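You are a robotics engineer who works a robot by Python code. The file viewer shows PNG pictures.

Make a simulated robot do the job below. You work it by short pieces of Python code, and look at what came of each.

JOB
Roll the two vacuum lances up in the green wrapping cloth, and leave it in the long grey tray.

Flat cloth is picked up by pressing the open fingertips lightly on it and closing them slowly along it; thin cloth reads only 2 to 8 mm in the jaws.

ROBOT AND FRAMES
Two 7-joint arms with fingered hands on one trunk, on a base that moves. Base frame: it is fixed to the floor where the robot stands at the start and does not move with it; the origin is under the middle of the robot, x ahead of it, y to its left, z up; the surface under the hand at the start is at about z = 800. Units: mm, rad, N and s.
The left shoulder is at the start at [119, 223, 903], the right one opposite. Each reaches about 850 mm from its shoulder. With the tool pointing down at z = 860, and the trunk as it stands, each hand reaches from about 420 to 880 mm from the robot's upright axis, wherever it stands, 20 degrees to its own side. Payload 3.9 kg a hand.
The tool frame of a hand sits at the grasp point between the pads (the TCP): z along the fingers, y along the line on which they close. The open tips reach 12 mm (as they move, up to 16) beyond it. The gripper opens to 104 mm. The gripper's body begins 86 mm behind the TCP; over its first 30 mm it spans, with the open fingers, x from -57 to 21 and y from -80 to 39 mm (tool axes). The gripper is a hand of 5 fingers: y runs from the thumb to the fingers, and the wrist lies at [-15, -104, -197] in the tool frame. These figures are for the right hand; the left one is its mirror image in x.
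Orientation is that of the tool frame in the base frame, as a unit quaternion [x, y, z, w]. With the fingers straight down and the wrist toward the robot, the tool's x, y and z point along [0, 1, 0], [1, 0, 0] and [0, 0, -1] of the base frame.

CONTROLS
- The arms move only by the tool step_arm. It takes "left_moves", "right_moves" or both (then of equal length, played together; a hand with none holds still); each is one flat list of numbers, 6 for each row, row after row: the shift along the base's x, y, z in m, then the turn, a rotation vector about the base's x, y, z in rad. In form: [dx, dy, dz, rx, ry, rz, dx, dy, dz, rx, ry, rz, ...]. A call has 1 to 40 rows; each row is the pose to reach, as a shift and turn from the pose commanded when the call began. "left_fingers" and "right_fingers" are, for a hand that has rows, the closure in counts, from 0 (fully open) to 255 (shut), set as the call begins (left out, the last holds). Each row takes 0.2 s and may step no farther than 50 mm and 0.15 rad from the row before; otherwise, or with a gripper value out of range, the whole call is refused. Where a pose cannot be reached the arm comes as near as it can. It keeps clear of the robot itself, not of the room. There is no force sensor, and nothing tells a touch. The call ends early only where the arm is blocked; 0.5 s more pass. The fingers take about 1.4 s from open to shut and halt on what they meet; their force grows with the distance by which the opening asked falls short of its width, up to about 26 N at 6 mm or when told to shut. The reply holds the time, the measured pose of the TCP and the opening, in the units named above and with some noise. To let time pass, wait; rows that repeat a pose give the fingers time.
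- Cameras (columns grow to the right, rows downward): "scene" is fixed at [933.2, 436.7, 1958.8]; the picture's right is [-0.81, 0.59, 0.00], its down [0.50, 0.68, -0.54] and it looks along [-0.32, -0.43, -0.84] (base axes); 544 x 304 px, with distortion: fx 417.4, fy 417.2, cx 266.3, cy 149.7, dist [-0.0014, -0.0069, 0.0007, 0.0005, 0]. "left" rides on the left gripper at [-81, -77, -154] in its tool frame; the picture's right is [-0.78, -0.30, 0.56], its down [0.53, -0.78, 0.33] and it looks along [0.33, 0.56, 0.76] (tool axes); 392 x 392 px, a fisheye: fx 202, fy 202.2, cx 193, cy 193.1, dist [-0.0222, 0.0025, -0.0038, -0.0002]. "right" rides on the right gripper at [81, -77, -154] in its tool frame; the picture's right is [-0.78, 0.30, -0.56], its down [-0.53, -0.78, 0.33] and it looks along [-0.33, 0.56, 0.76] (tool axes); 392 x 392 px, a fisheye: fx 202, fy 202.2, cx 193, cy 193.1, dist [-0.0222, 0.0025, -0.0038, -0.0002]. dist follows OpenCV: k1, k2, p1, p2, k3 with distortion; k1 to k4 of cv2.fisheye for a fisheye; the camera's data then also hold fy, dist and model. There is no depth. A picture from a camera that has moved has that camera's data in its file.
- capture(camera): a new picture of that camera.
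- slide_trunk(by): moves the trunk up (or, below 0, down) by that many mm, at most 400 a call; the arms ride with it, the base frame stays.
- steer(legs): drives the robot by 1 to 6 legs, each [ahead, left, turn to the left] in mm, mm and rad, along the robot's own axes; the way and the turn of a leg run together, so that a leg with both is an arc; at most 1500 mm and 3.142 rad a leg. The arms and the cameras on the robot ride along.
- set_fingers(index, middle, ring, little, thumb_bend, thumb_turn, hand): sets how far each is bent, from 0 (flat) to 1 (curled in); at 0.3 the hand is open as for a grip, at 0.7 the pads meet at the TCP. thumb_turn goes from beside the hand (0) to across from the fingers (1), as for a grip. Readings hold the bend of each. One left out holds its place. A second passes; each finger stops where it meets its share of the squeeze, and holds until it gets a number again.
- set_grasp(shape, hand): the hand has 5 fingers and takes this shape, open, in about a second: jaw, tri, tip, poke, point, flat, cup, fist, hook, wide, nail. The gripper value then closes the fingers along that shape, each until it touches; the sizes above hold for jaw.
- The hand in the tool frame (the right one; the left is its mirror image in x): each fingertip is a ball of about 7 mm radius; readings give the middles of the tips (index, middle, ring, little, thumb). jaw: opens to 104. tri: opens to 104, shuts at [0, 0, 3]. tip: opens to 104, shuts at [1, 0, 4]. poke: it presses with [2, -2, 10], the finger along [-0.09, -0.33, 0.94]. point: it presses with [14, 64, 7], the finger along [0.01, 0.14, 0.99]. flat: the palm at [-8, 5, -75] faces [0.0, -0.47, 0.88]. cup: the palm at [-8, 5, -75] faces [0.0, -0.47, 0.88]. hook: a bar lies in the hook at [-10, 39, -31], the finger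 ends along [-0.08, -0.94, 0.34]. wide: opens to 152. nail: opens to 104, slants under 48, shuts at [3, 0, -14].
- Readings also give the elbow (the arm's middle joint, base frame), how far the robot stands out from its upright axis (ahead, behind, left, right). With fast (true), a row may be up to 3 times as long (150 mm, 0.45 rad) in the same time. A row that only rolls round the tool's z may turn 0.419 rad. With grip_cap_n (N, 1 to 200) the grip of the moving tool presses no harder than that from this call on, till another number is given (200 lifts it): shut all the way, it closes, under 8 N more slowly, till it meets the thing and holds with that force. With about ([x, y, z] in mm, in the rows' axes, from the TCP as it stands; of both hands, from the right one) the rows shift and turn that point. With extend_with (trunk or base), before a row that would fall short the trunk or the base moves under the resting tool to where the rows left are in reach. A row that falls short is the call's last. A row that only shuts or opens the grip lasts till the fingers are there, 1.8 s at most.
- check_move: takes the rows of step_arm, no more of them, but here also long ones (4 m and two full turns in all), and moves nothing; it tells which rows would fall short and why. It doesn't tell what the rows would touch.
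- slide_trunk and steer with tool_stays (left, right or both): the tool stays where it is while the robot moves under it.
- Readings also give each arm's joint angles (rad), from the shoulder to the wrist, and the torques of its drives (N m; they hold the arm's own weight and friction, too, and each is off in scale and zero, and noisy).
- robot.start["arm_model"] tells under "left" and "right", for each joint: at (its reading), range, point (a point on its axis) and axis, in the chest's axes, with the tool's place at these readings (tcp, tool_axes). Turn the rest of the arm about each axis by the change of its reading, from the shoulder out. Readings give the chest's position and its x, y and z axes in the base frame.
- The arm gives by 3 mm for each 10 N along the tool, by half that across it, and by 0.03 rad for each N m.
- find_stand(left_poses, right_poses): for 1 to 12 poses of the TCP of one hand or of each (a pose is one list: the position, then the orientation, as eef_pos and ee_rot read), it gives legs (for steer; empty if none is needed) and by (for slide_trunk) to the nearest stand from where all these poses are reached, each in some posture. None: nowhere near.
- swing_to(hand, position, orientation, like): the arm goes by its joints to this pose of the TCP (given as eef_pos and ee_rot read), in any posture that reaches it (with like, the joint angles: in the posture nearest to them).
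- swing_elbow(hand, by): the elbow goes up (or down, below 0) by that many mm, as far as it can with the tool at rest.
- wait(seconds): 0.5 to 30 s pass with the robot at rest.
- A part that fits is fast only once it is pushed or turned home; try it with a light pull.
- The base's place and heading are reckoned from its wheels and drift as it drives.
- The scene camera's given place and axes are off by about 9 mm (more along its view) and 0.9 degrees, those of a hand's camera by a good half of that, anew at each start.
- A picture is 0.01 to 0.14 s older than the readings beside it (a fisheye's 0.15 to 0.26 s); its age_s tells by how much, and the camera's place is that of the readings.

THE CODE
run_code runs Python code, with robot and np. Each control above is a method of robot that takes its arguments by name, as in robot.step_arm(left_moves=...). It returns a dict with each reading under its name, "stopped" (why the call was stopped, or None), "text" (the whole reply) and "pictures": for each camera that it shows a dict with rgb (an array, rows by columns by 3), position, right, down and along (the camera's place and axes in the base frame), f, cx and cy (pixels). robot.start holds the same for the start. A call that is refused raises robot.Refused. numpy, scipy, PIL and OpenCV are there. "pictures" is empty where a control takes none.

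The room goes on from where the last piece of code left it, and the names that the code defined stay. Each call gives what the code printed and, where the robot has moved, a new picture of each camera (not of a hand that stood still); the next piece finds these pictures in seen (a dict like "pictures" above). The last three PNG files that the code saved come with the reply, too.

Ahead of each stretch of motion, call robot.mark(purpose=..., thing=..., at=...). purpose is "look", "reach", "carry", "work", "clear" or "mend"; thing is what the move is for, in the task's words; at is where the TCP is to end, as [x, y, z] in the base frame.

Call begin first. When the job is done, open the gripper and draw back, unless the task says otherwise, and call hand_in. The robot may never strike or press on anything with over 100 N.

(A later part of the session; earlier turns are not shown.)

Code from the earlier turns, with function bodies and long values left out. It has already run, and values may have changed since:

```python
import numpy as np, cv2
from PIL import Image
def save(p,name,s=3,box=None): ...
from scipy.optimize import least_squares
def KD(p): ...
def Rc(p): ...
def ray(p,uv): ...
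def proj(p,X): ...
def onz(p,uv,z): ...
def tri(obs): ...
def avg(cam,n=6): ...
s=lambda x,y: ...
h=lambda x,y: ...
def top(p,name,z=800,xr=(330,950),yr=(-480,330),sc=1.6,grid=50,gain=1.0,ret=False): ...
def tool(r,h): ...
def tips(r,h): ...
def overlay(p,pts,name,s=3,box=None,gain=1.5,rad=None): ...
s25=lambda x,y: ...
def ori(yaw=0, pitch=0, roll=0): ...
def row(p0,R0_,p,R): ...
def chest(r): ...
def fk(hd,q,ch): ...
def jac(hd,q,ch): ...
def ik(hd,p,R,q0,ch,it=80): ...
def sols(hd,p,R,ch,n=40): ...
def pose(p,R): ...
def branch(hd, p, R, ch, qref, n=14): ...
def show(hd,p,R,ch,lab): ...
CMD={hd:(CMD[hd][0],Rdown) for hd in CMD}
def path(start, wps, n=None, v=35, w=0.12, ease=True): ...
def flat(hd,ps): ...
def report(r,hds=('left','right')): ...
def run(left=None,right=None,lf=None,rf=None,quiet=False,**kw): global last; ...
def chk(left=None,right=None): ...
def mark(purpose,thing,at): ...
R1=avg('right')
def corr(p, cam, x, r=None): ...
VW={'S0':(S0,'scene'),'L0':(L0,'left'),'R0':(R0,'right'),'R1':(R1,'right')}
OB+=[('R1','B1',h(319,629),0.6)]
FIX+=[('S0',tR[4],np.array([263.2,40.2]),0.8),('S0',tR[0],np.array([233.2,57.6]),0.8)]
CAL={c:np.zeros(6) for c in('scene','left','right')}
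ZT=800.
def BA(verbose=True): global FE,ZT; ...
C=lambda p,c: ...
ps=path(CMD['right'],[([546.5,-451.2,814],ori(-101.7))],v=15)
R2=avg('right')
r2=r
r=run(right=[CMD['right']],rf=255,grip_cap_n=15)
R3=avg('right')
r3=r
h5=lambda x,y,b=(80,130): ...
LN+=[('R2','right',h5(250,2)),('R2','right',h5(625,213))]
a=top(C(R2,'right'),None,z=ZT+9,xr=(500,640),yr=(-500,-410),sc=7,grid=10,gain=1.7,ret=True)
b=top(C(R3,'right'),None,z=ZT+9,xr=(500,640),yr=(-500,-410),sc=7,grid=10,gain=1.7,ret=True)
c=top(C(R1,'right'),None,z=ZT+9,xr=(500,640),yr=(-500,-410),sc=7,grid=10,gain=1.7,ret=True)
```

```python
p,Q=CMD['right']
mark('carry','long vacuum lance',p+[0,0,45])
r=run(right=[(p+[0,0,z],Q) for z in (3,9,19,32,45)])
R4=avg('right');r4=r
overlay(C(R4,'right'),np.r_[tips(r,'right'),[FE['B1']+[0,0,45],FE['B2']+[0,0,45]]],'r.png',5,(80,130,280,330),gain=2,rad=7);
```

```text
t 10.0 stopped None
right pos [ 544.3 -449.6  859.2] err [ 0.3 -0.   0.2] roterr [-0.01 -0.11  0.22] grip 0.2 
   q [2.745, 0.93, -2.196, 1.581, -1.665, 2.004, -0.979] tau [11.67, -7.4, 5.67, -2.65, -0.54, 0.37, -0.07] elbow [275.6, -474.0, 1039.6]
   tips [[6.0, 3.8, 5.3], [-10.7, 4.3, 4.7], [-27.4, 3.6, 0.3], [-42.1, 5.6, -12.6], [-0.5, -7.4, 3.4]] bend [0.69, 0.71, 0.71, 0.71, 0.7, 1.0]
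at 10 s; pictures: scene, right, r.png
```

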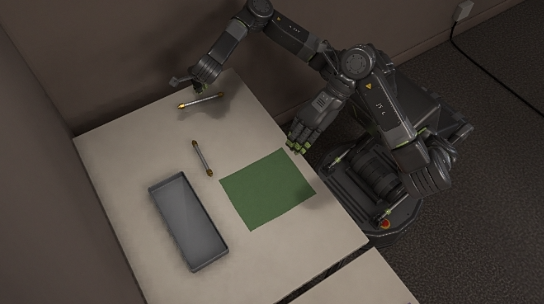

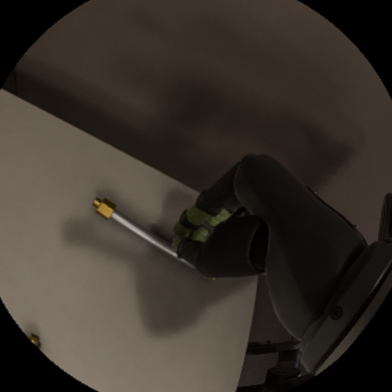

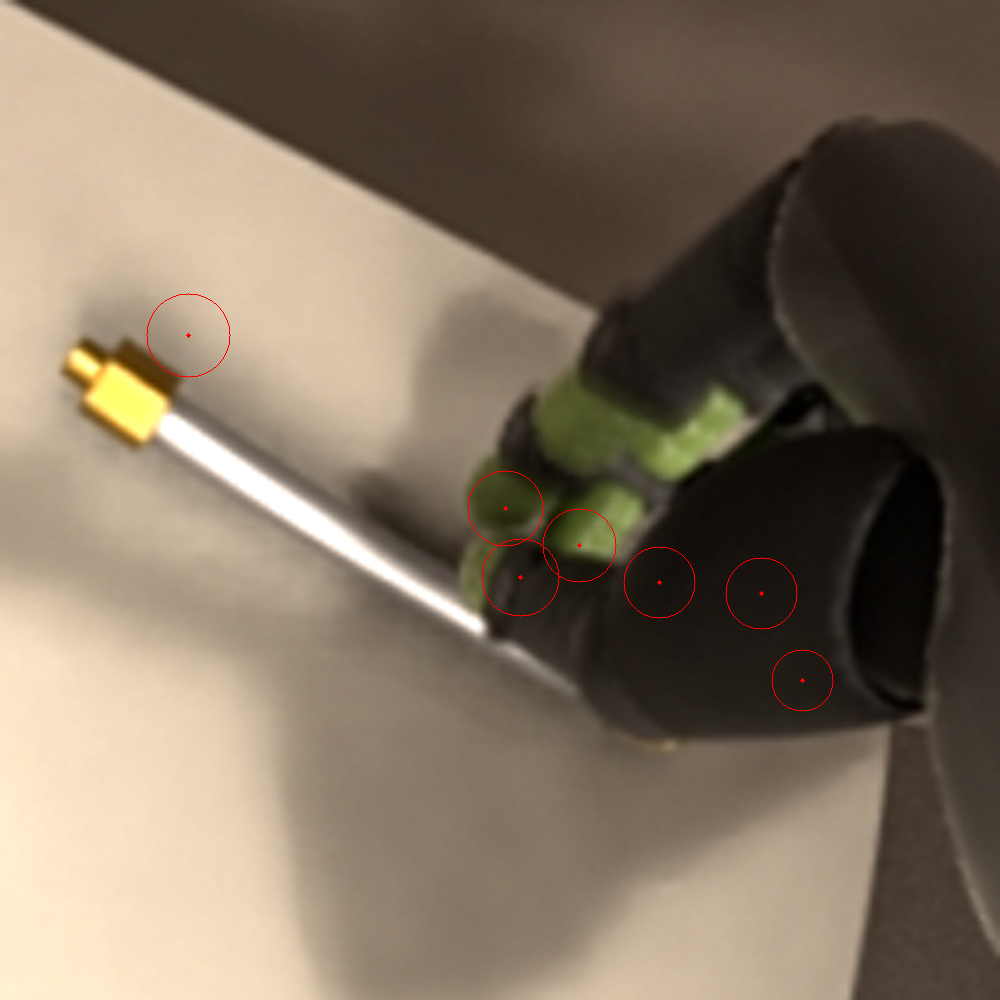

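```python
c=robot.capture(camera='right'); print(c.keys()); print(c['text'])
cs=[robot.capture(camera='right') for i in range(8)]
print(np.array([q['pictures']['right']['position'] for q in cs]).T)
if 'right_eef_pos' in cs[0]:
    print(np.array([q['right_eef_pos'] for q in cs]).T);print(np.array([q['right_joint torques'] for q in cs]).T)
J=jac('right',r3['right_joint angles'],chest(r3))
print('dtau per N (x,y,z)\n',-J[:3]/1000)
print('dtau',np.array(r3['right_joint torques'])-r2['right_joint torques'])
a=top(C(R4,'right'),None,z=ZT+9,xr=(500,640),yr=(-500,-410),sc=7,grid=10,gain=1.7,ret=True)
b=top(C(R1,'right'),None,z=ZT+9,xr=(500,640),yr=(-500,-410),sc=7,grid=10,gain=1.7,ret=True)
Image.fromarray(np.hstack([a,b])).save('t.png')
```

```text
dict_keys(['stopped', 'text', 'taken', 'pictures'])
taken
[[ 640.8  640.8  640.8  640.8  640.8  640.8  640.8  640.8]
 [-391.  -391.  -391.  -391.  -391.  -391.  -391.  -391. ]
 [1013.5 1013.5 1013.5 1013.5 1013.5 1013.5 1013.5 1013.5]]
dtau per N (x,y,z)
 [[-0.09  0.17 -0.16  0.1   0.11  0.2  -0.03]
 [-0.    0.26 -0.2  -0.21 -0.17  0.09  0.02]
 [-0.42  0.15 -0.25  0.1   0.09 -0.05 -0.01]]
dtau [-1.06 -0.28 -0.57 -0.28  0.32 -0.25  0.  ]
at 10 s; pictures: t.png
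```

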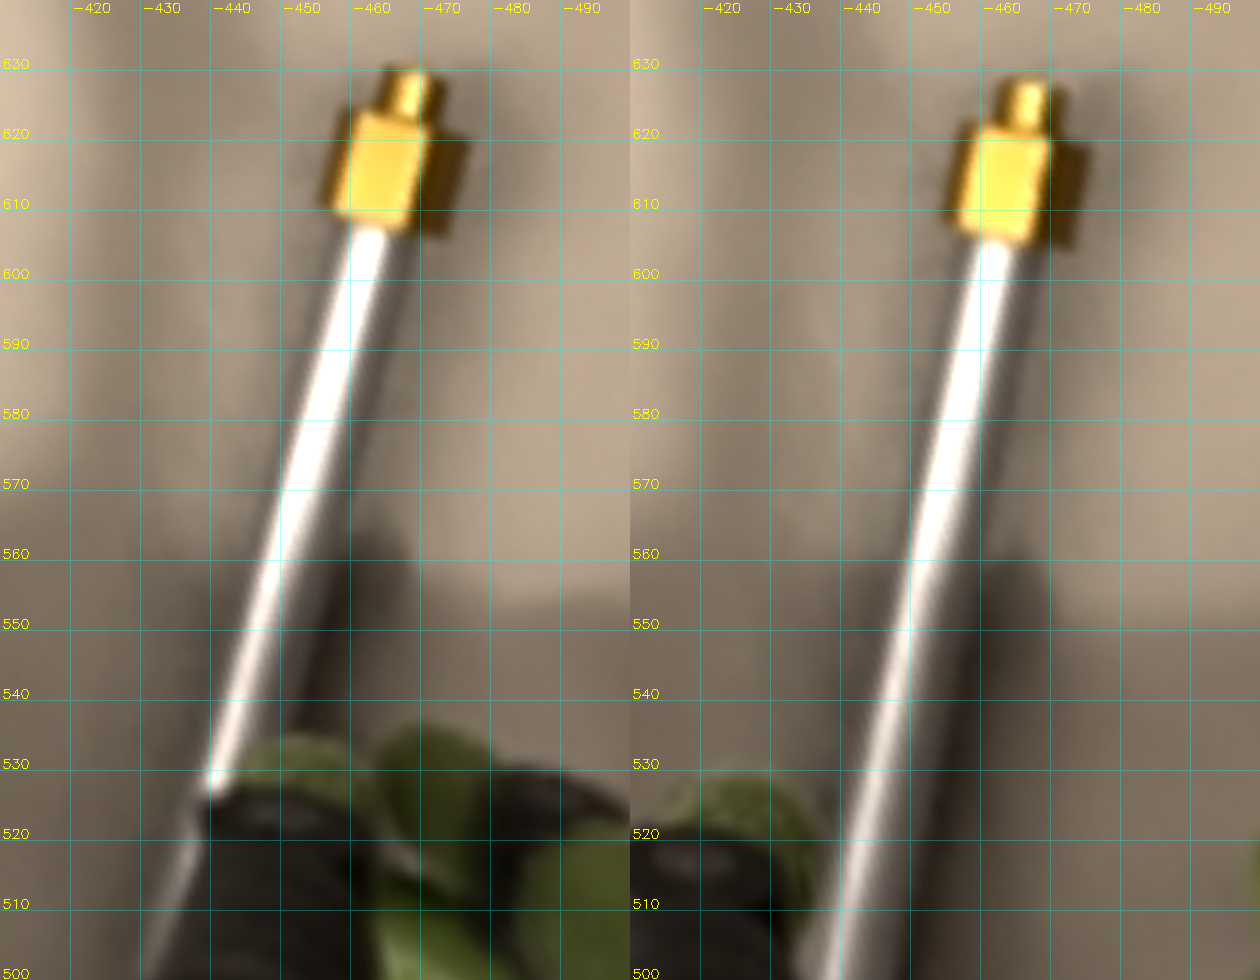

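```python
p,Q=CMD['right']
tgt=np.array([548,-446,810.5])
ps=[(p+[0.5,0.5,-1],ori(-102.5)),(p+[1,1,-4],ori(-103.5))]
ps+=path(ps[-1],[(tgt+[0,0,7],ori(-105.7))],v=10,ease=False)+[(tgt+[0,0,z],ori(-105.7)) for z in(3,1,0)]
mark('mend','long vacuum lance',tgt)
r=run(right=ps,rf=165,grip_cap_n=200)
R5=avg('right');r5=r
print('tips z',tips(r,'right')[:,2])
overlay(C(R5,'right'),np.r_[tips(r,'right')],'r.png',5,(80,130,280,330),gain=2,rad=7);
```

```text
t 12.3 stopped None
right pos [ 549.5 -445.7  811.7] err [1.5 0.3 1.2] roterr [0.26 0.2  0.3 ] grip 37.7 
   q [2.672, 0.923, -2.234, 1.597, -1.642, 1.944, -0.855] tau [12.24, -5.6, 5.58, -2.45, -0.53, 0.41, -0.15] elbow [287.2, -475.6, 1026.3]
   tips [[5.6, 26.0, 4.5], [-11.0, 24.5, 3.4], [-27.8, 25.9, -0.2], [-43.4, 28.0, -13.1], [0.0, -26.6, 3.3]] bend [0.56, 0.56, 0.56, 0.56, 0.55, 1.0]
tips z [807.09 808.27 811.94 824.9  808.49]
at 12 s; pictures: scene, right, r.png
```

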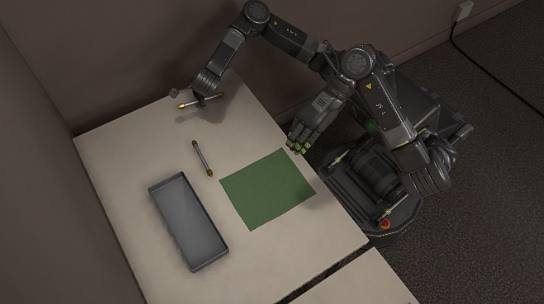

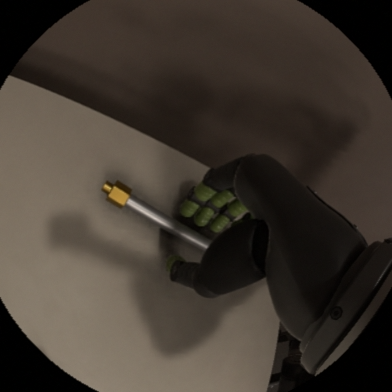

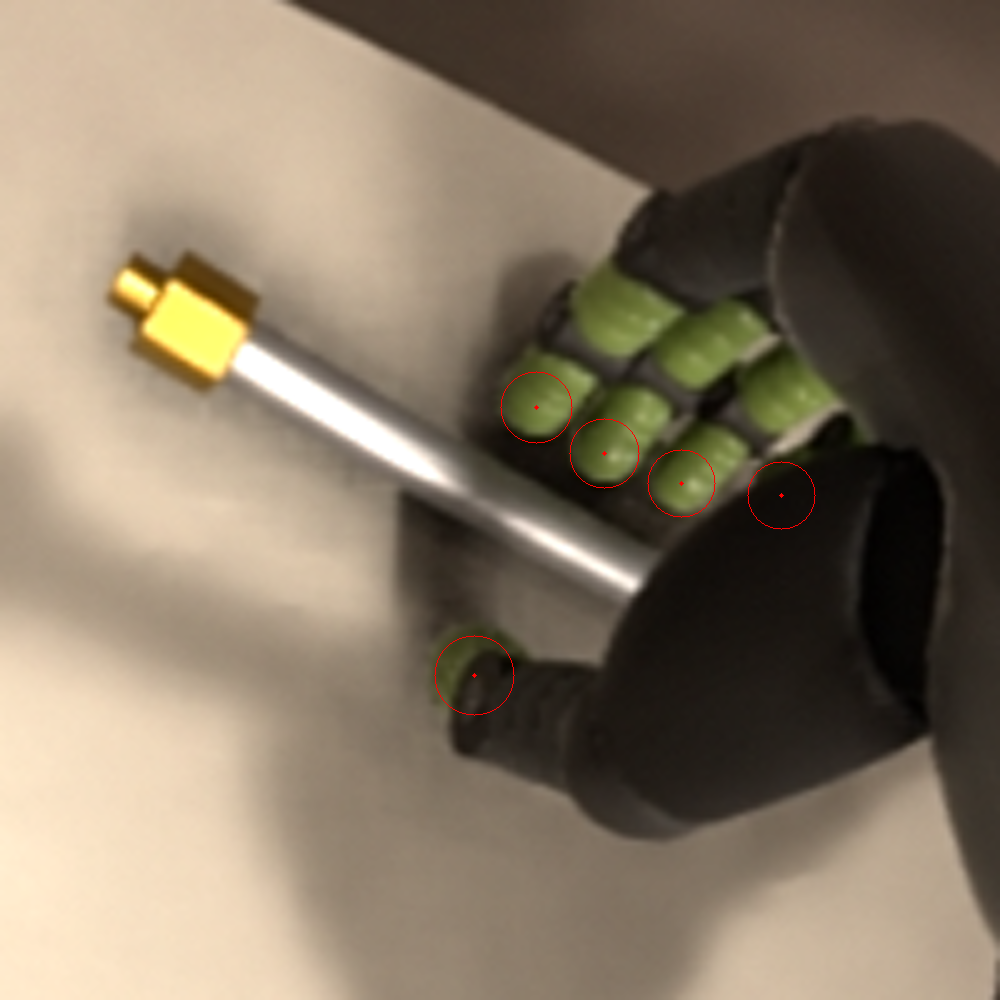

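```python
def fest(r,ref,hd):
    # external force on the tool from the wrist and elbow torques, vertical only
    J=jac(hd,r[hd+'_joint angles'],chest(r)); a=-J[2]/1000
    d=np.array(r[hd+'_joint torques'])-np.array(ref[hd+'_joint torques'])
    w=1/np.array([.5,.5,.3,.35,.05,.05,.05])**2
    return float((a*d*w).sum()/(a*a*w).sum())
p,Q=CMD['right']
mark('mend','long vacuum lance',p+[0,0,-3])
r=run(right=[(p+[0,0,-1.5],Q),(p+[0,0,-3],Q)])
print('F',fest(r,r5,'right'),'tips z',tips(r,'right')[:,2])
```

```text
t 13.4 stopped None
right pos [ 549.3 -445.2  812. ] err [1.3 0.8 4.5] roterr [ 0.08 -0.24 -0.17] grip 35.5 
   q [2.669, 0.923, -2.232, 1.597, -1.644, 1.944, -0.841] tau [9.1, -4.82, 4.17, -1.58, 0.09, 0.0, -0.11] elbow [289.6, -475.7, 1028.5]
   tips [[6.4, 25.0, 4.2], [-11.0, 24.5, 3.4], [-27.8, 25.9, -0.2], [-43.4, 28.0, -13.1], [0.0, -26.6, 3.3]] bend [0.56, 0.56, 0.56, 0.56, 0.57, 1.0]
F 7.020634754632396 tips z [807.76 808.5  812.03 824.87 808.77]
at 13 s; pictures: scene
```

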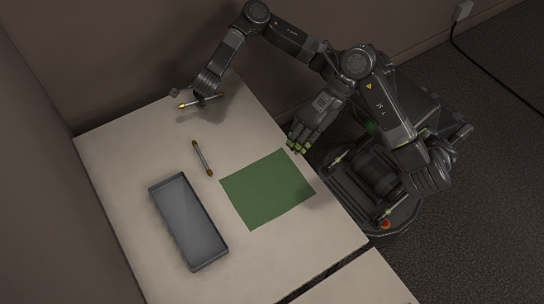

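```python
p,Q=CMD['right']
mark('mend','long vacuum lance',[548,-446,811])
r=run(right=[(np.array([548,-446,810.8]),Q)])
print('F',fest(r,r5,'right'))
r=robot.set_fingers(index=0.75,middle=0.75,thumb_bend=0.75,hand='right'); report(r,['right']); print('F',fest(r,r5,'right'),'tips z',tips(r,'right')[:,2])
R6=avg('right');r6=r
overlay(C(R6,'right'),np.r_[tips(r,'right')],'r.png',5,(80,130,280,330),gain=2,rad=7);
```

```text
t 13.9 stopped None
right pos [ 549.1 -445.4  811.8] err [1.1 0.6 1. ] roterr [-0.02 -0.11 -0.28] grip 38.7 
   q [2.67, 0.923, -2.232, 1.599, -1.644, 1.948, -0.841] tau [12.26, -6.26, 5.19, -1.49, -0.17, 0.34, -0.08] elbow [289.6, -475.7, 1028.5]
   tips [[6.4, 25.0, 4.2], [-11.0, 24.5, 3.4], [-27.8, 25.9, -0.2], [-43.4, 28.0, -13.1], [-0.3, -28.1, 1.6]] bend [0.56, 0.56, 0.56, 0.56, 0.54, 1.0]
F 2.5640506310759887
t 15.2 stopped None
right pos [ 548.4 -446.2  813.7] err [ 0.4 -0.2  2.9] roterr [-0.13 -0.1  -0.28] grip 14.7 
   q [2.67, 0.922, -2.232, 1.597, -1.644, 1.95, -0.843] tau [11.06, -5.22, 4.71, -1.85, -0.33, 0.32, -0.12] elbow [289.2, -471.4, 1032.0]
   tips [[7.5, 22.2, 5.1], [-12.5, 17.1, 1.7], [-27.8, 25.9, -0.2], [-43.4, 28.0, -13.1], [3.1, -6.4, 2.0]] bend [0.57, 0.65, 0.56, 0.56, 0.73, 1.0]
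F 2.3647880362199976 tips z [808.65 812.   813.88 826.75 811.7 ]
at 15 s; pictures: scene, right, r.png
```

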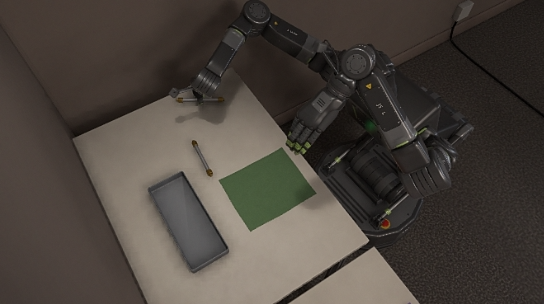

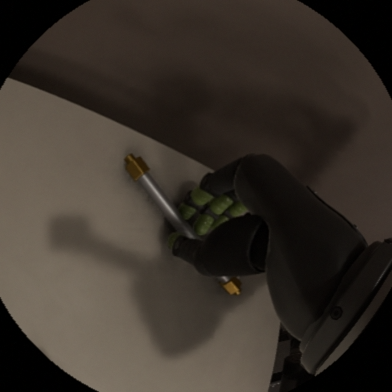

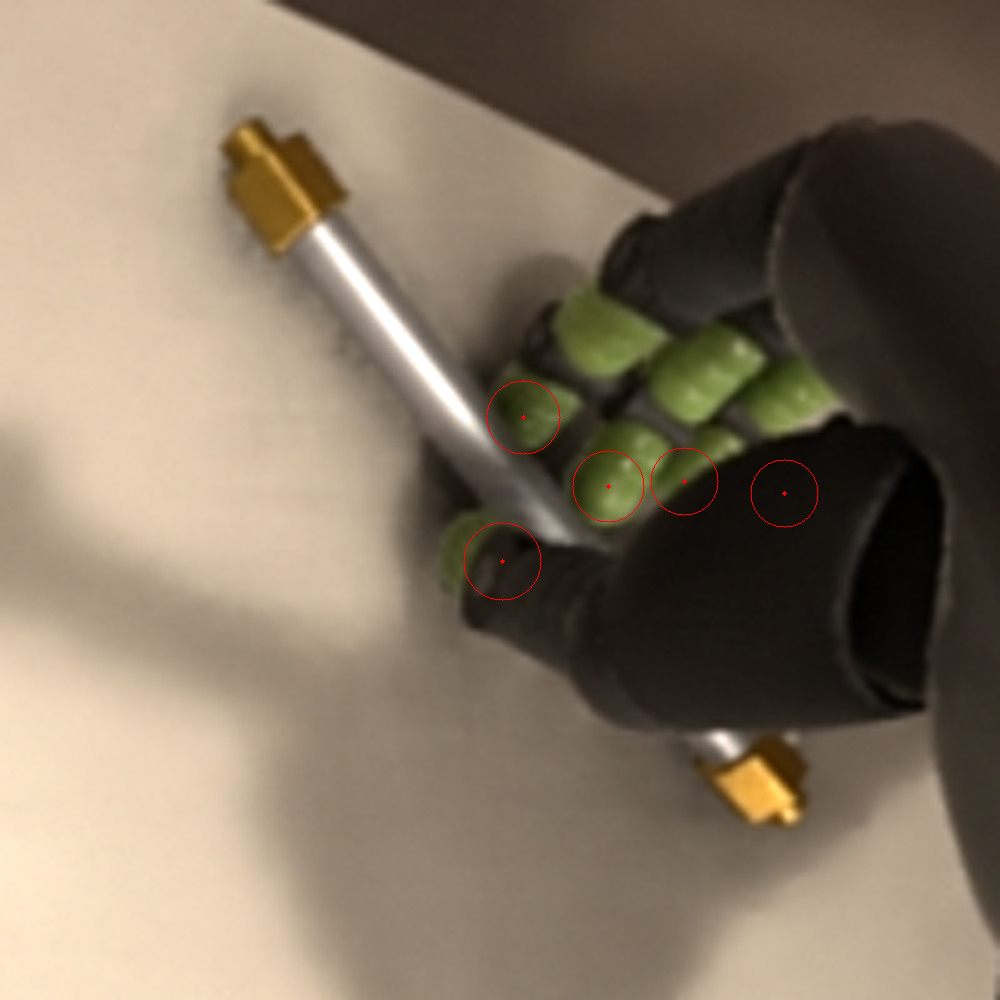

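```python
p,Q=CMD['right']
mark('carry','long vacuum lance',p+[0,0,16])
r=run(right=[(p+[0,0,z],Q) for z in (3,7,11,16)])
print('F',fest(r,r5,'right'))
R7=avg('right');r7=r
overlay(C(R7,'right'),np.r_[tips(r,'right')],'r.png',5,(80,130,280,330),gain=2,rad=7);
```

```text
t 16.4 stopped None
right pos [ 548.  -446.4  826.9] err [ 0.  -0.4  0.1] roterr [ 0.11 -0.02 -0.28] grip 14.8 
   q [2.691, 0.916, -2.22, 1.578, -1.635, 1.976, -0.869] tau [13.29, -6.85, 6.18, -2.25, -0.61, 0.59, -0.1] elbow [286.9, -473.9, 1032.5]
   tips [[7.2, 20.7, 5.7], [-12.2, 18.3, 1.8], [-27.8, 25.9, -0.2], [-43.4, 28.0, -13.1], [-2.8, -6.9, 2.5]] bend [0.58, 0.63, 0.56, 0.56, 0.69, 1.0]
F -1.9242839943383472
at 16 s; pictures: scene, right, r.png
```

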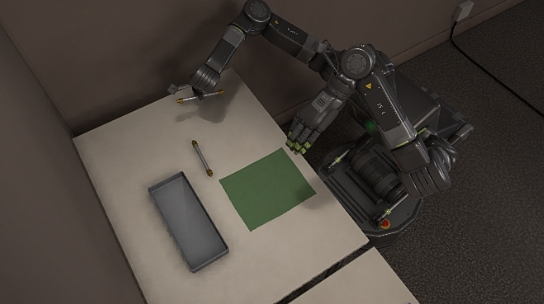

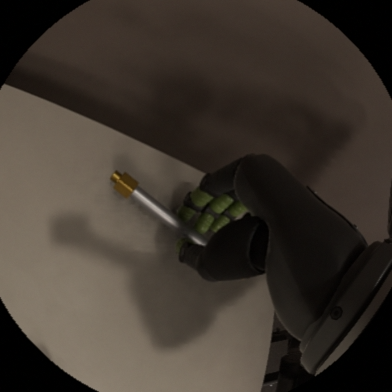

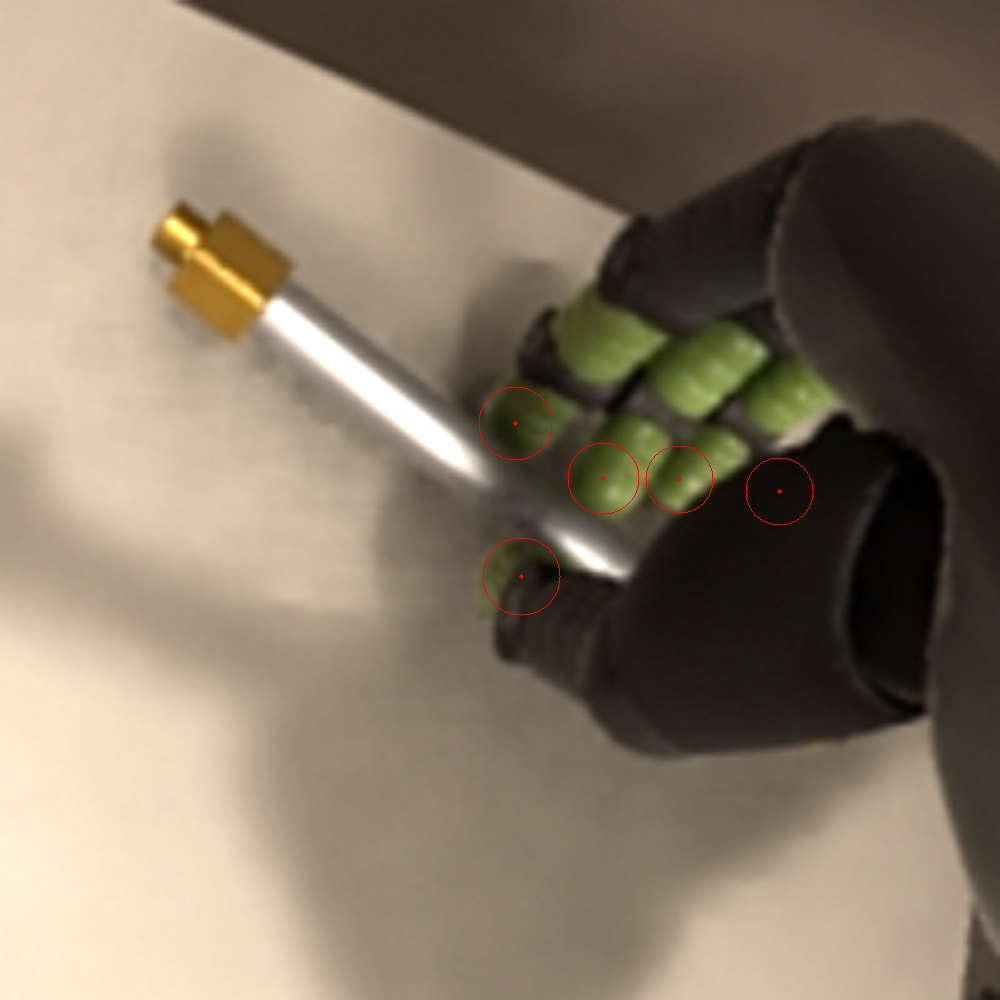

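```python
import inspect
S7=avg('scene',10)
_BA=BA
def BA(verbose=True):
    global ZT,FE
    names=sorted({o[1] for o in OB})
    x0=np.r_[CAL['scene'],CAL['left'],CAL['right'],ZT,[-530,0.],[400,0.],np.concatenate([onz(VW[[o for o in OB if o[1]==k][0][0]][0],[o for o in OB if o[1]==k][0][2],805) for k in names])]
    def res(x,lab=None):
        cal={'scene':x[:6],'left':x[6:12],'right':x[12:18]};zt=x[18]
        V={k:corr(p,c,cal[c]) for k,(p,c) in VW.items()}
        F={k:x[23+3*i:26+3*i] for i,k in enumerate(names)}
        e=[]
        for v,k,uv,sg in OB:
            d=proj(V[v],F[k])[0]-uv;e+=list(d/sg)
            if lab is not None and np.abs(d).max()>1: lab.append((v,k,d.round(1)))
        for v,X,uv,sg in FIX:
            d=proj(V[v],X)[0]-uv;e+=list(d/sg)
        for v,l,uv in LN:
            X=onz(V[v],uv,zt);dist=np.linalg.norm(X-V[v]['position'])
            d=(X[1]-x[19]-x[20]*(X[0]-600)) if l=='right' else (X[0]-x[21]-x[22]*X[1])
            e.append(d/(dist/V[v]['f']*0.7))
        for k in names:
            if k[0]=='c': e.append((F[k][2]-zt-1.5)/1)
            if k[0]=='T': e.append((F[k][2]-zt)/0.5)
            if k[0] in 'AB': e.append((F[k][2]-zt-8.7)/1)
        e+=list(x[:3]/np.array([7,7,12]))+list(x[3:6]/0.012)
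        for o in(6,12): e+=list(x[o:o+3]/np.array([4,4,8]))+list(x[o+3:o+6]/0.008)
        e.append((zt-800.3)/0.5); e.append((x[20]+x[22])/0.002)
        return np.array(e)
    so=least_squares(res,x0,loss='soft_l1',f_scale=2,x_scale='jac');x=so.x
    CAL.update(scene=x[:6],left=x[6:12],right=x[12:18]);ZT=x[18]
    FE={k:x[23+3*i:26+3*i] for i,k in enumerate(names)}
    if verbose:
        lab=[];res(x,lab);print('cost',so.cost,lab)
        for c in CAL: print(c,CAL[c][:3],CAL[c][3:]*57.3)
        print('ZT',ZT,'lines',x[19],x[20]*57.3,x[21],x[22]*57.3)
        for i,k in enumerate(names): print(k,FE[k])
BA()
overlay(C(S7,'scene'),np.r_[tips(r7,'right')],'s.png',12,(160,55,250,125),gain=1.6,rad=7);
```

```text
cost 36.468843357575246 [('S0', 't_nr', array([1.6, 0.5]))]
scene [  1.44  -0.77 -10.96] [0.01 0.82 0.03]
left [-3.06 -2.6  -3.23] [-0.13  1.05  0.01]
right [ 5.64 -4.69 12.37] [-0.74  0.3   0.52]
ZT 800.3940643773727 lines -541.1502453095765 -4.570260545926269 401.54552778882214 4.574449542743922
A1 [ 678.71 -179.36  809.29]
A2 [ 659.11 -302.33  809.31]
B1 [ 612.91 -464.65  809.31]
B2 [ 471.65 -435.51  809.05]
T_fr [ 975.79 -568.68  800.42]
T_nl [424.97 284.05 800.39]
c_fl [687.67  55.13 801.75]
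c_fr [ 669.41 -143.84  801.73]
c_nl [450.52  76.06 802.01]
c_nr [ 431.52 -123.25  801.85]
t_fl [885.08  59.34 829.07]
t_fr [ 862.81 -233.72  828.16]
t_nl [772.28  66.86 825.07]
t_nr [ 745.93 -222.42  823.9 ]
at 16 s; pictures: s.png
```

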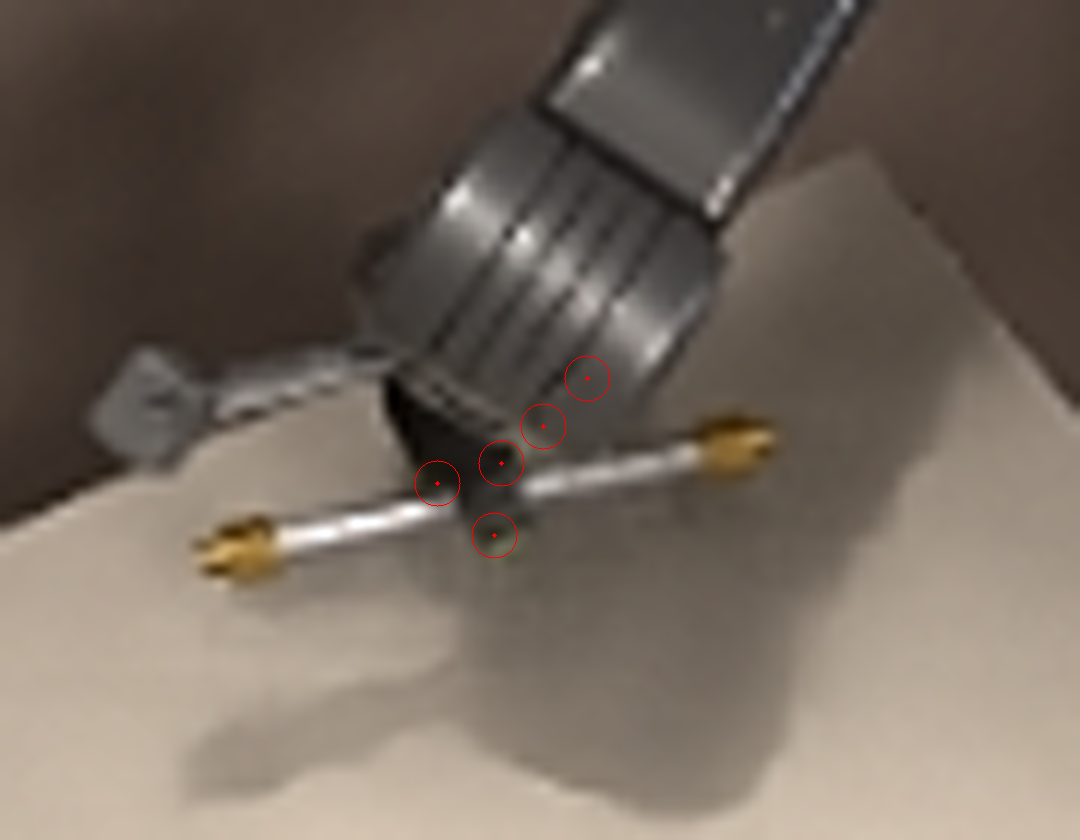

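```python
hs=lambda x,y,b,s:np.array([b[0]+(x+.5)/s-.5,b[1]+(y+.5)/s-.5])
Sc=C(S7,'scene');Rr=C(R7,'right')
e1,er=tri([(Sc,hs(245,551,(160,55),12)),(Rr,h5(228,277))]);print(e1,er)
# second point of the axis: ray of the scene at the hex, length known
d=ray(Sc,hs(733,446,(160,55),12))
for z in (809,815,820,825,830):
    X=onz(Sc,hs(733,446,(160,55),12),z);print(z,X,np.linalg.norm(X-e1), 'line px',(proj(Rr,e1+(X-e1)*0.62)[0]-[80,130])*5+2)
p,Q=tool(r7,'right');print('e1 tool',Q.inv().apply(e1-p))
```

```text
[ 608.18 -478.46  822.22] [array([ 0., -0.]), array([-0.1, -0. ])]
809 [ 465.86 -437.57  809.  ] 148.67560284990472 line px [614.96 534.89]
815 [ 468.28 -433.02  815.  ] 147.2729512020919 line px [619.35 544.37]
820 [ 470.31 -429.23  820.  ] 146.42076312564487 line px [623.17 552.58]
825 [ 472.33 -425.43  825.  ] 145.8619470069695 line px [627.13 561.1 ]
830 [ 474.36 -421.64  830.  ] 145.5998807927983 line px [631.24 569.94]
e1 tool [66.69 14.26  4.63]
at 16 s; pictures: none, as the robot has not moved
```

```python
Nn=(FE['c_nr']+FE['c_nl'])/2; U=((FE['c_fr']+FE['c_fl'])/2-Nn);U[2]=0;LEN=np.linalg.norm(U);U/=LEN;V=np.array([-U[1],U[0],0]);Nn[2]=0
YAW=np.degrees(np.arctan2(U[1],U[0]));print(Nn,U,LEN,YAW)
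def cl(s_,v_,z): return Nn+U*s_+V*v_+[0,0,z]
CMD['left']=(CMD['left'][0]+np.array([-3.,0,0]),CMD['left'][1])
print(r7['left_eef_pos'],r6['left_eef_pos'],r5['left_eef_pos'],r7['robot x, y, heading'],r7['chest position'])
QB=ori(-0.6); tB=cl(74,0,812.5)-QB.apply([-6.2,8.9,4.7]);print(tB)
pr=path(CMD['right'],[([545,-420,858],ori(-95)),([525,-230,868],ori(-42)),(tB+[0,-10,36],ori(-2)),(tB+[0,0,20],QB)],v=30,w=0.11)
pl=path(CMD['left'],[([490,170,1040],ori(-22)),([500,235,900],ori(-45))],n=len(pr)-6);pl+=[pl[-1]]*6
print(len(pr)); chk(left=pl,right=pr);
```

```text
[441.02 -23.59   0.  ] [ 1.   -0.09  0.  ] 238.4249920273194 -4.996674398785001
[482.4, 32.6, 1110.7] [482.4, 32.8, 1110.4] [481.7, 32.8, 1111.2] [3.2, -0.7, -0.004] [87.4, -1.1, 917.0]
[505.9  -23.74 817.2 ]
22
every row is in reach
left fingertips at the last pose, as now bent (base frame): [[537.0, 190.0, 898.0], [550.0, 201.0, 897.0], [563.0, 213.0, 901.0], [571.0, 226.0, 919.0], [459.0, 277.0, 899.0]]
right fingertips at the last pose, as now bent (base frame): [[528.0, -17.0, 833.0], [524.0, -36.0, 836.0], [532.0, -52.0, 838.0], [534.0, -67.0, 851.0], [499.0, -27.0, 836.0]]
at 16 s; pictures: scene
```

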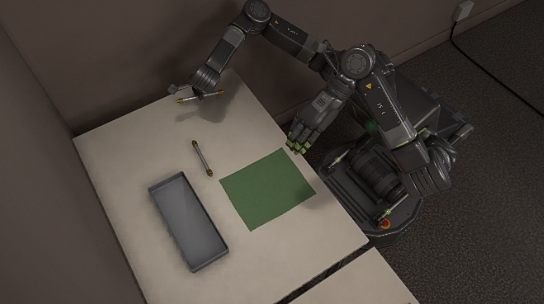

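```python
CMD['left']=(np.array([482.2,32.7,1110.8]),CMD['left'][1])
pl=path(CMD['left'],[([490,170,1040],ori(-22)),([500,235,900],ori(-45))],n=len(pr)-6);pl+=[pl[-1]]*6
mark('carry','long vacuum lance',pr[-1][0])
r=run(left=pl,right=pr,lf=150)
R8=avg('right');L8=avg('left');S8=avg('scene');r8=r
save(R8,'r.png',3);save(L8,'l.png',3)
```

```text
t 22.0 stopped None
left pos [500.9 235.6 900.3] err [0.9 0.6 0.3] roterr [-0.09  0.21 -0.08] grip 43.3 
   q [2.086, 1.127, -1.016, 1.962, 1.812, -1.51, 0.138] tau [10.33, -1.8, 6.9, -1.68, -0.13, 0.81, -0.06] elbow [273.1, 512.2, 931.7]
   tips [[-5.3, 28.3, 4.4], [11.3, 29.0, 4.0], [27.3, 28.7, 0.4], [42.5, 31.2, -12.2], [0.0, -29.3, 3.1]] bend [0.54, 0.54, 0.53, 0.53, 0.53, 1.0]
right pos [507.1 -25.2 836.9] err [ 1.2  -1.46 -0.3 ] roterr [ 0.    0.   -0.29] grip 14.9 
   q [2.583, 0.419, -1.737, 2.058, -1.686, 1.436, -1.478] tau [13.2, 0.61, 6.17, -3.33, -0.77, 0.01, -0.02] elbow [370.5, -334.7, 1077.0]
   tips [[7.2, 20.7, 5.7], [-12.3, 18.6, 1.8], [-27.8, 25.9, -0.2], [-43.4, 28.0, -13.1], [-3.9, -6.8, 2.2]] bend [0.58, 0.62, 0.56, 0.56, 0.69, 1.0]
at 22 s; pictures: scene, right, left, r.png, l.png
```

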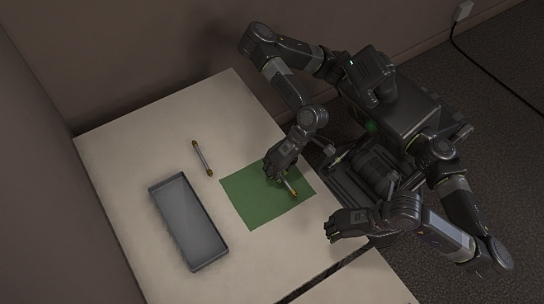

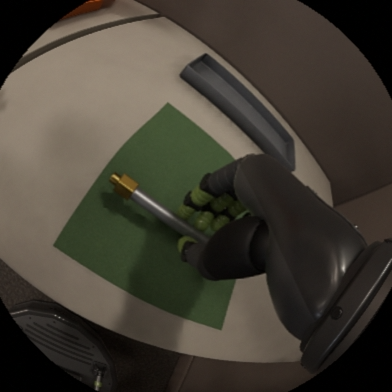

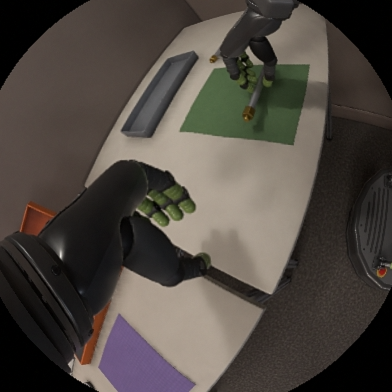

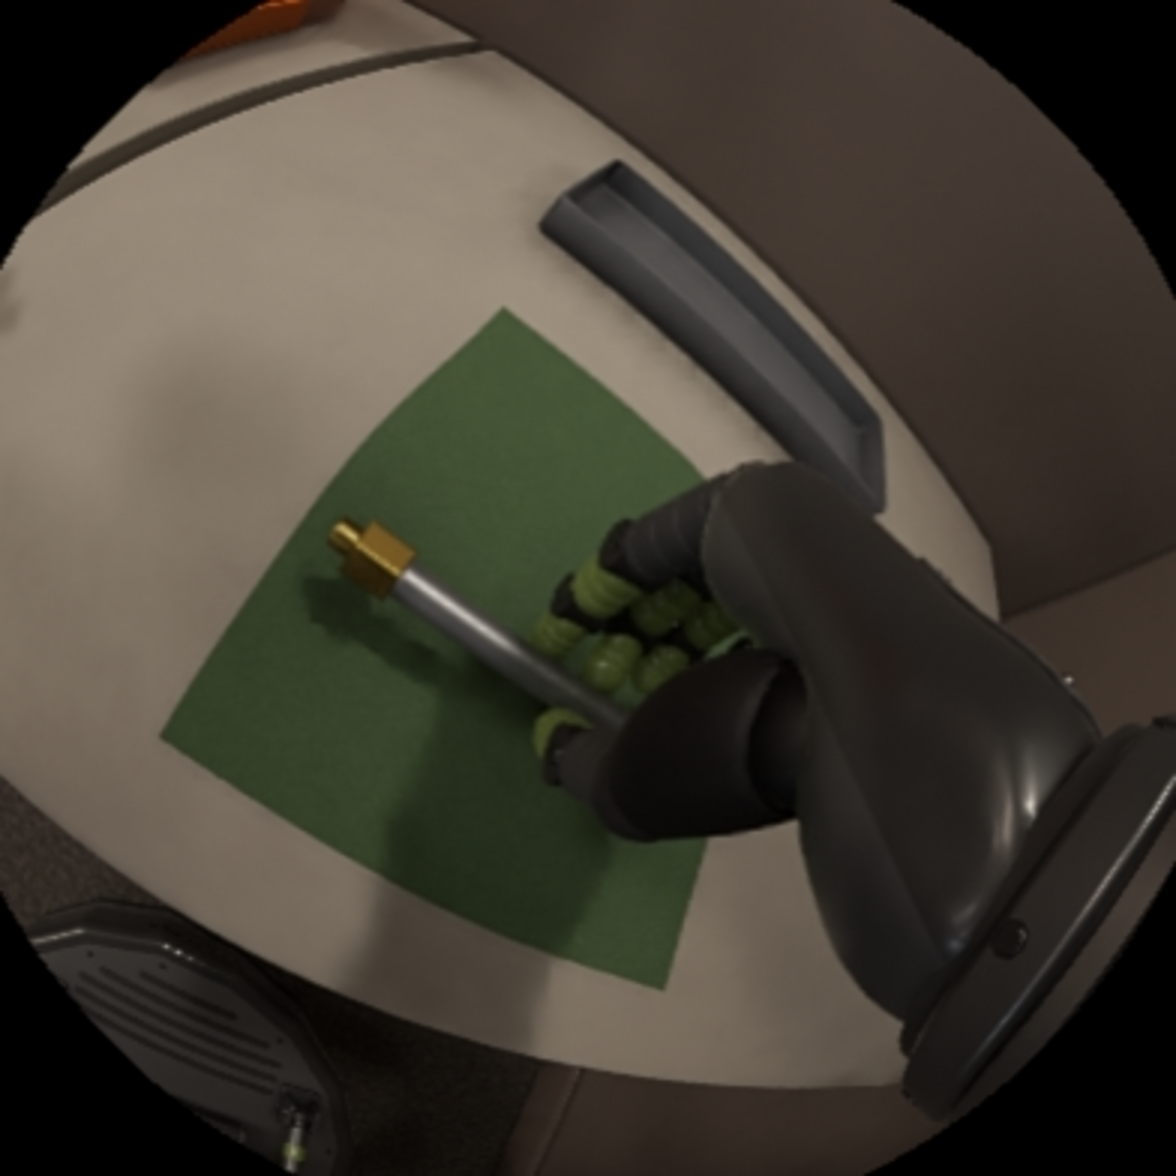

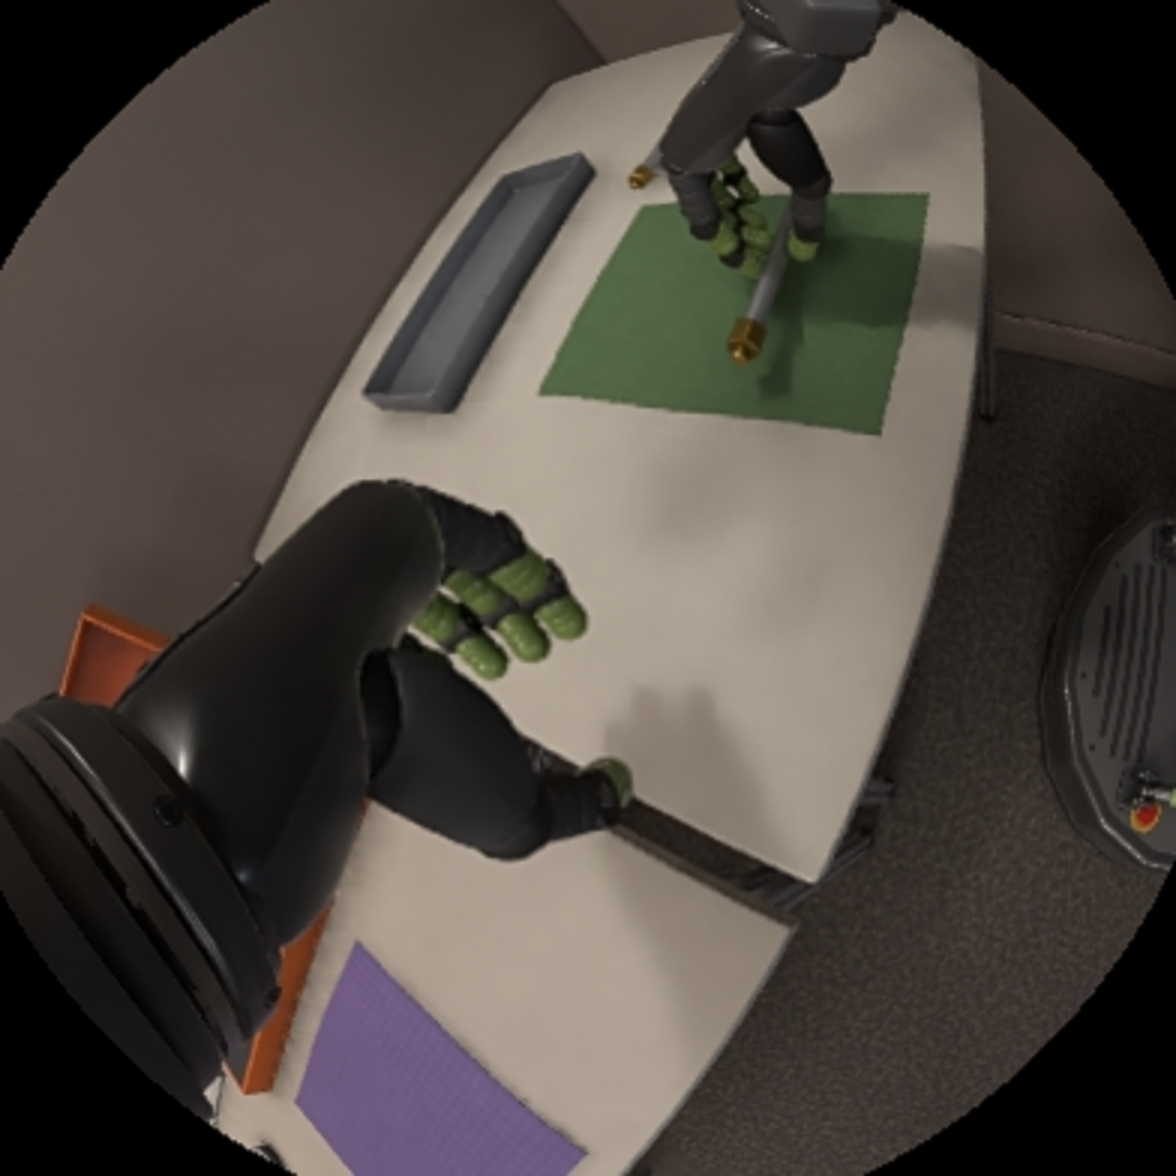

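```python
VW['R8']=(R8,'right');VW['L8']=(L8,'left')
OB+=[('R8','c_nl',h(159,737),.5),('R8','c_nr',h(665,991),.5),('R8','c_fl',h(504,307),.5),('R8','t_fl',h(619,160),.8),('R8','t_nl',h(561,196),1.2),
     ('L8','c_nl',h(881,436),.5),('L8','c_nr',h(930,193),.5),('L8','c_fl',h(539,394),.5),('L8','c_fr',h(643,205),.5),('L8','A1',h(641,177),.7),('L8','T_nl',h(813,882),.7),('L8','t_fr',h(581,153),1.),('L8','t_fl',h(363,395),1.)]
LN+=[('R8','near',h(2,776)),('R8','near',h(545,1060)),('R8','near',h(895,1084)),('L8','near',h(985,250)),('L8','near',h(940,560))]
tL8=tips(r8,'left')
for i,uv in zip((0,1,2,4),[(566,620),(529,643),(487,661),(607,784)]): FIX.append(('L8',tL8[i],h(*uv),1.5))
BA()
Nn=(FE['c_nr']+FE['c_nl'])/2; U=((FE['c_fr']+FE['c_fl'])/2-Nn);U[2]=0;LEN=np.linalg.norm(U);U/=LEN;V=np.array([-U[1],U[0],0]);Nn[2]=0
YAW=np.degrees(np.arctan2(U[1],U[0]));print(Nn,U,LEN,YAW)
def sv(X): X=np.atleast_2d(X); return np.stack([(X-Nn)@U,(X-Nn)@V,X[:,2]],1).squeeze()
e1,er=tri([(C(R8,'right'),h(378,560)),(C(L8,'left'),h(746,338))]);print(e1,sv(e1),er)
def topc(p,name=None,z=801.5,sr=(-30,270),vr=(-130,130),sc=3.5,grid=20,gain=1.5):
    W=int((vr[1]-vr[0])*sc);H=int((sr[1]-sr[0])*sc)
    vv,ss=np.meshgrid(vr[1]-np.arange(W)/sc,sr[1]-np.arange(H)/sc)
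    X=Nn+ss.reshape(-1,1)*U+vv.reshape(-1,1)*V+[0,0,z]
    uv=proj(p,X).astype(np.float32).reshape(H,W,2)
    im=np.clip(cv2.remap(p['rgb'].astype(np.float32),uv[...,0],uv[...,1],cv2.INTER_CUBIC)*gain,0,255).astype(np.uint8)
    if grid:
        ov=im.copy()
        for x in range(int(np.ceil(sr[0]/grid))*grid,sr[1],grid):
            r_=int(round((sr[1]-x)*sc)); cv2.line(ov,(0,r_),(W,r_),(0,255,255),1)
            for q in(im,ov):cv2.putText(q,str(x),(2,r_-2),0,0.45,(255,255,0),1)
        for y in range(int(np.ceil(vr[0]/grid))*grid,vr[1],grid):
            c_=int(round((vr[1]-y)*sc)); cv2.line(ov,(c_,0),(c_,H),(0,255,255),1)
            for q in(im,ov):cv2.putText(q,str(y),(c_+2,12),0,0.45,(255,255,0),1)
        im=cv2.addWeighted(im,0.8,ov,0.2,0)
    if name: Image.fromarray(im).save(name)
    return im
Image.fromarray(np.hstack([topc(C(R8,'right'),z=e1[2],sc=3),topc(C(L8,'left'),z=e1[2],sc=3)])).save('t.png')
Image.fromarray(np.hstack([topc(C(R8,'right'),sc=3),topc(C(S8,'scene'),sc=3)])).save('t2.png')
```

```text
cost 109.84554664269328 [('S0', 't_nr', array([1.5, 0.5])), ('R0', 't_nr', array([1.2, 0.4])), ('L0', 't_fr', array([ 1. , -0.2])), ('R8', 't_nl', array([0.1, 1.2])), ('L8', 't_fr', array([-25.4,   6.3]))]
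scene [ 4.71 -2.22 -6.12] [ 0.01  0.69 -0.19]
left [-3.6  -4.78 -3.82] [-0.52  1.22 -0.25]
right [ 4.18 -4.83 12.31] [-0.69  0.44  0.29]
ZT 800.46418324803 lines -540.5745116306205 -4.351201355238369 400.37262731180414 4.357865091322964
A1 [ 677.66 -179.47  809.35]
A2 [ 658.95 -302.21  809.6 ]
B1 [ 613.77 -464.27  809.52]
B2 [ 472.01 -435.59  809.13]
T_fr [ 975.97 -566.73  800.56]
T_nl [422.36 280.76 800.51]
c_fl [685.14  53.67 801.41]
c_fr [ 667.93 -144.13  801.65]
c_nl [448.31  73.64 801.52]
c_nr [ 430.53 -125.25  802.8 ]
t_fl [882.29  59.39 828.37]
t_fr [ 858.93 -233.93  829.78]
t_nl [769.53  67.02 826.67]
t_nr [ 744.85 -221.99  824.76]
[439.42 -25.81   0.  ] [ 1.   -0.08  0.  ] 237.9101232631378 -4.6837318390271765
[518.61  41.27 834.61] [ 73.44  73.32 834.61] [array([ 0.2, -0.4]), array([0.3, 0.1])]
at 22 s; pictures: t.png, t2.png
```

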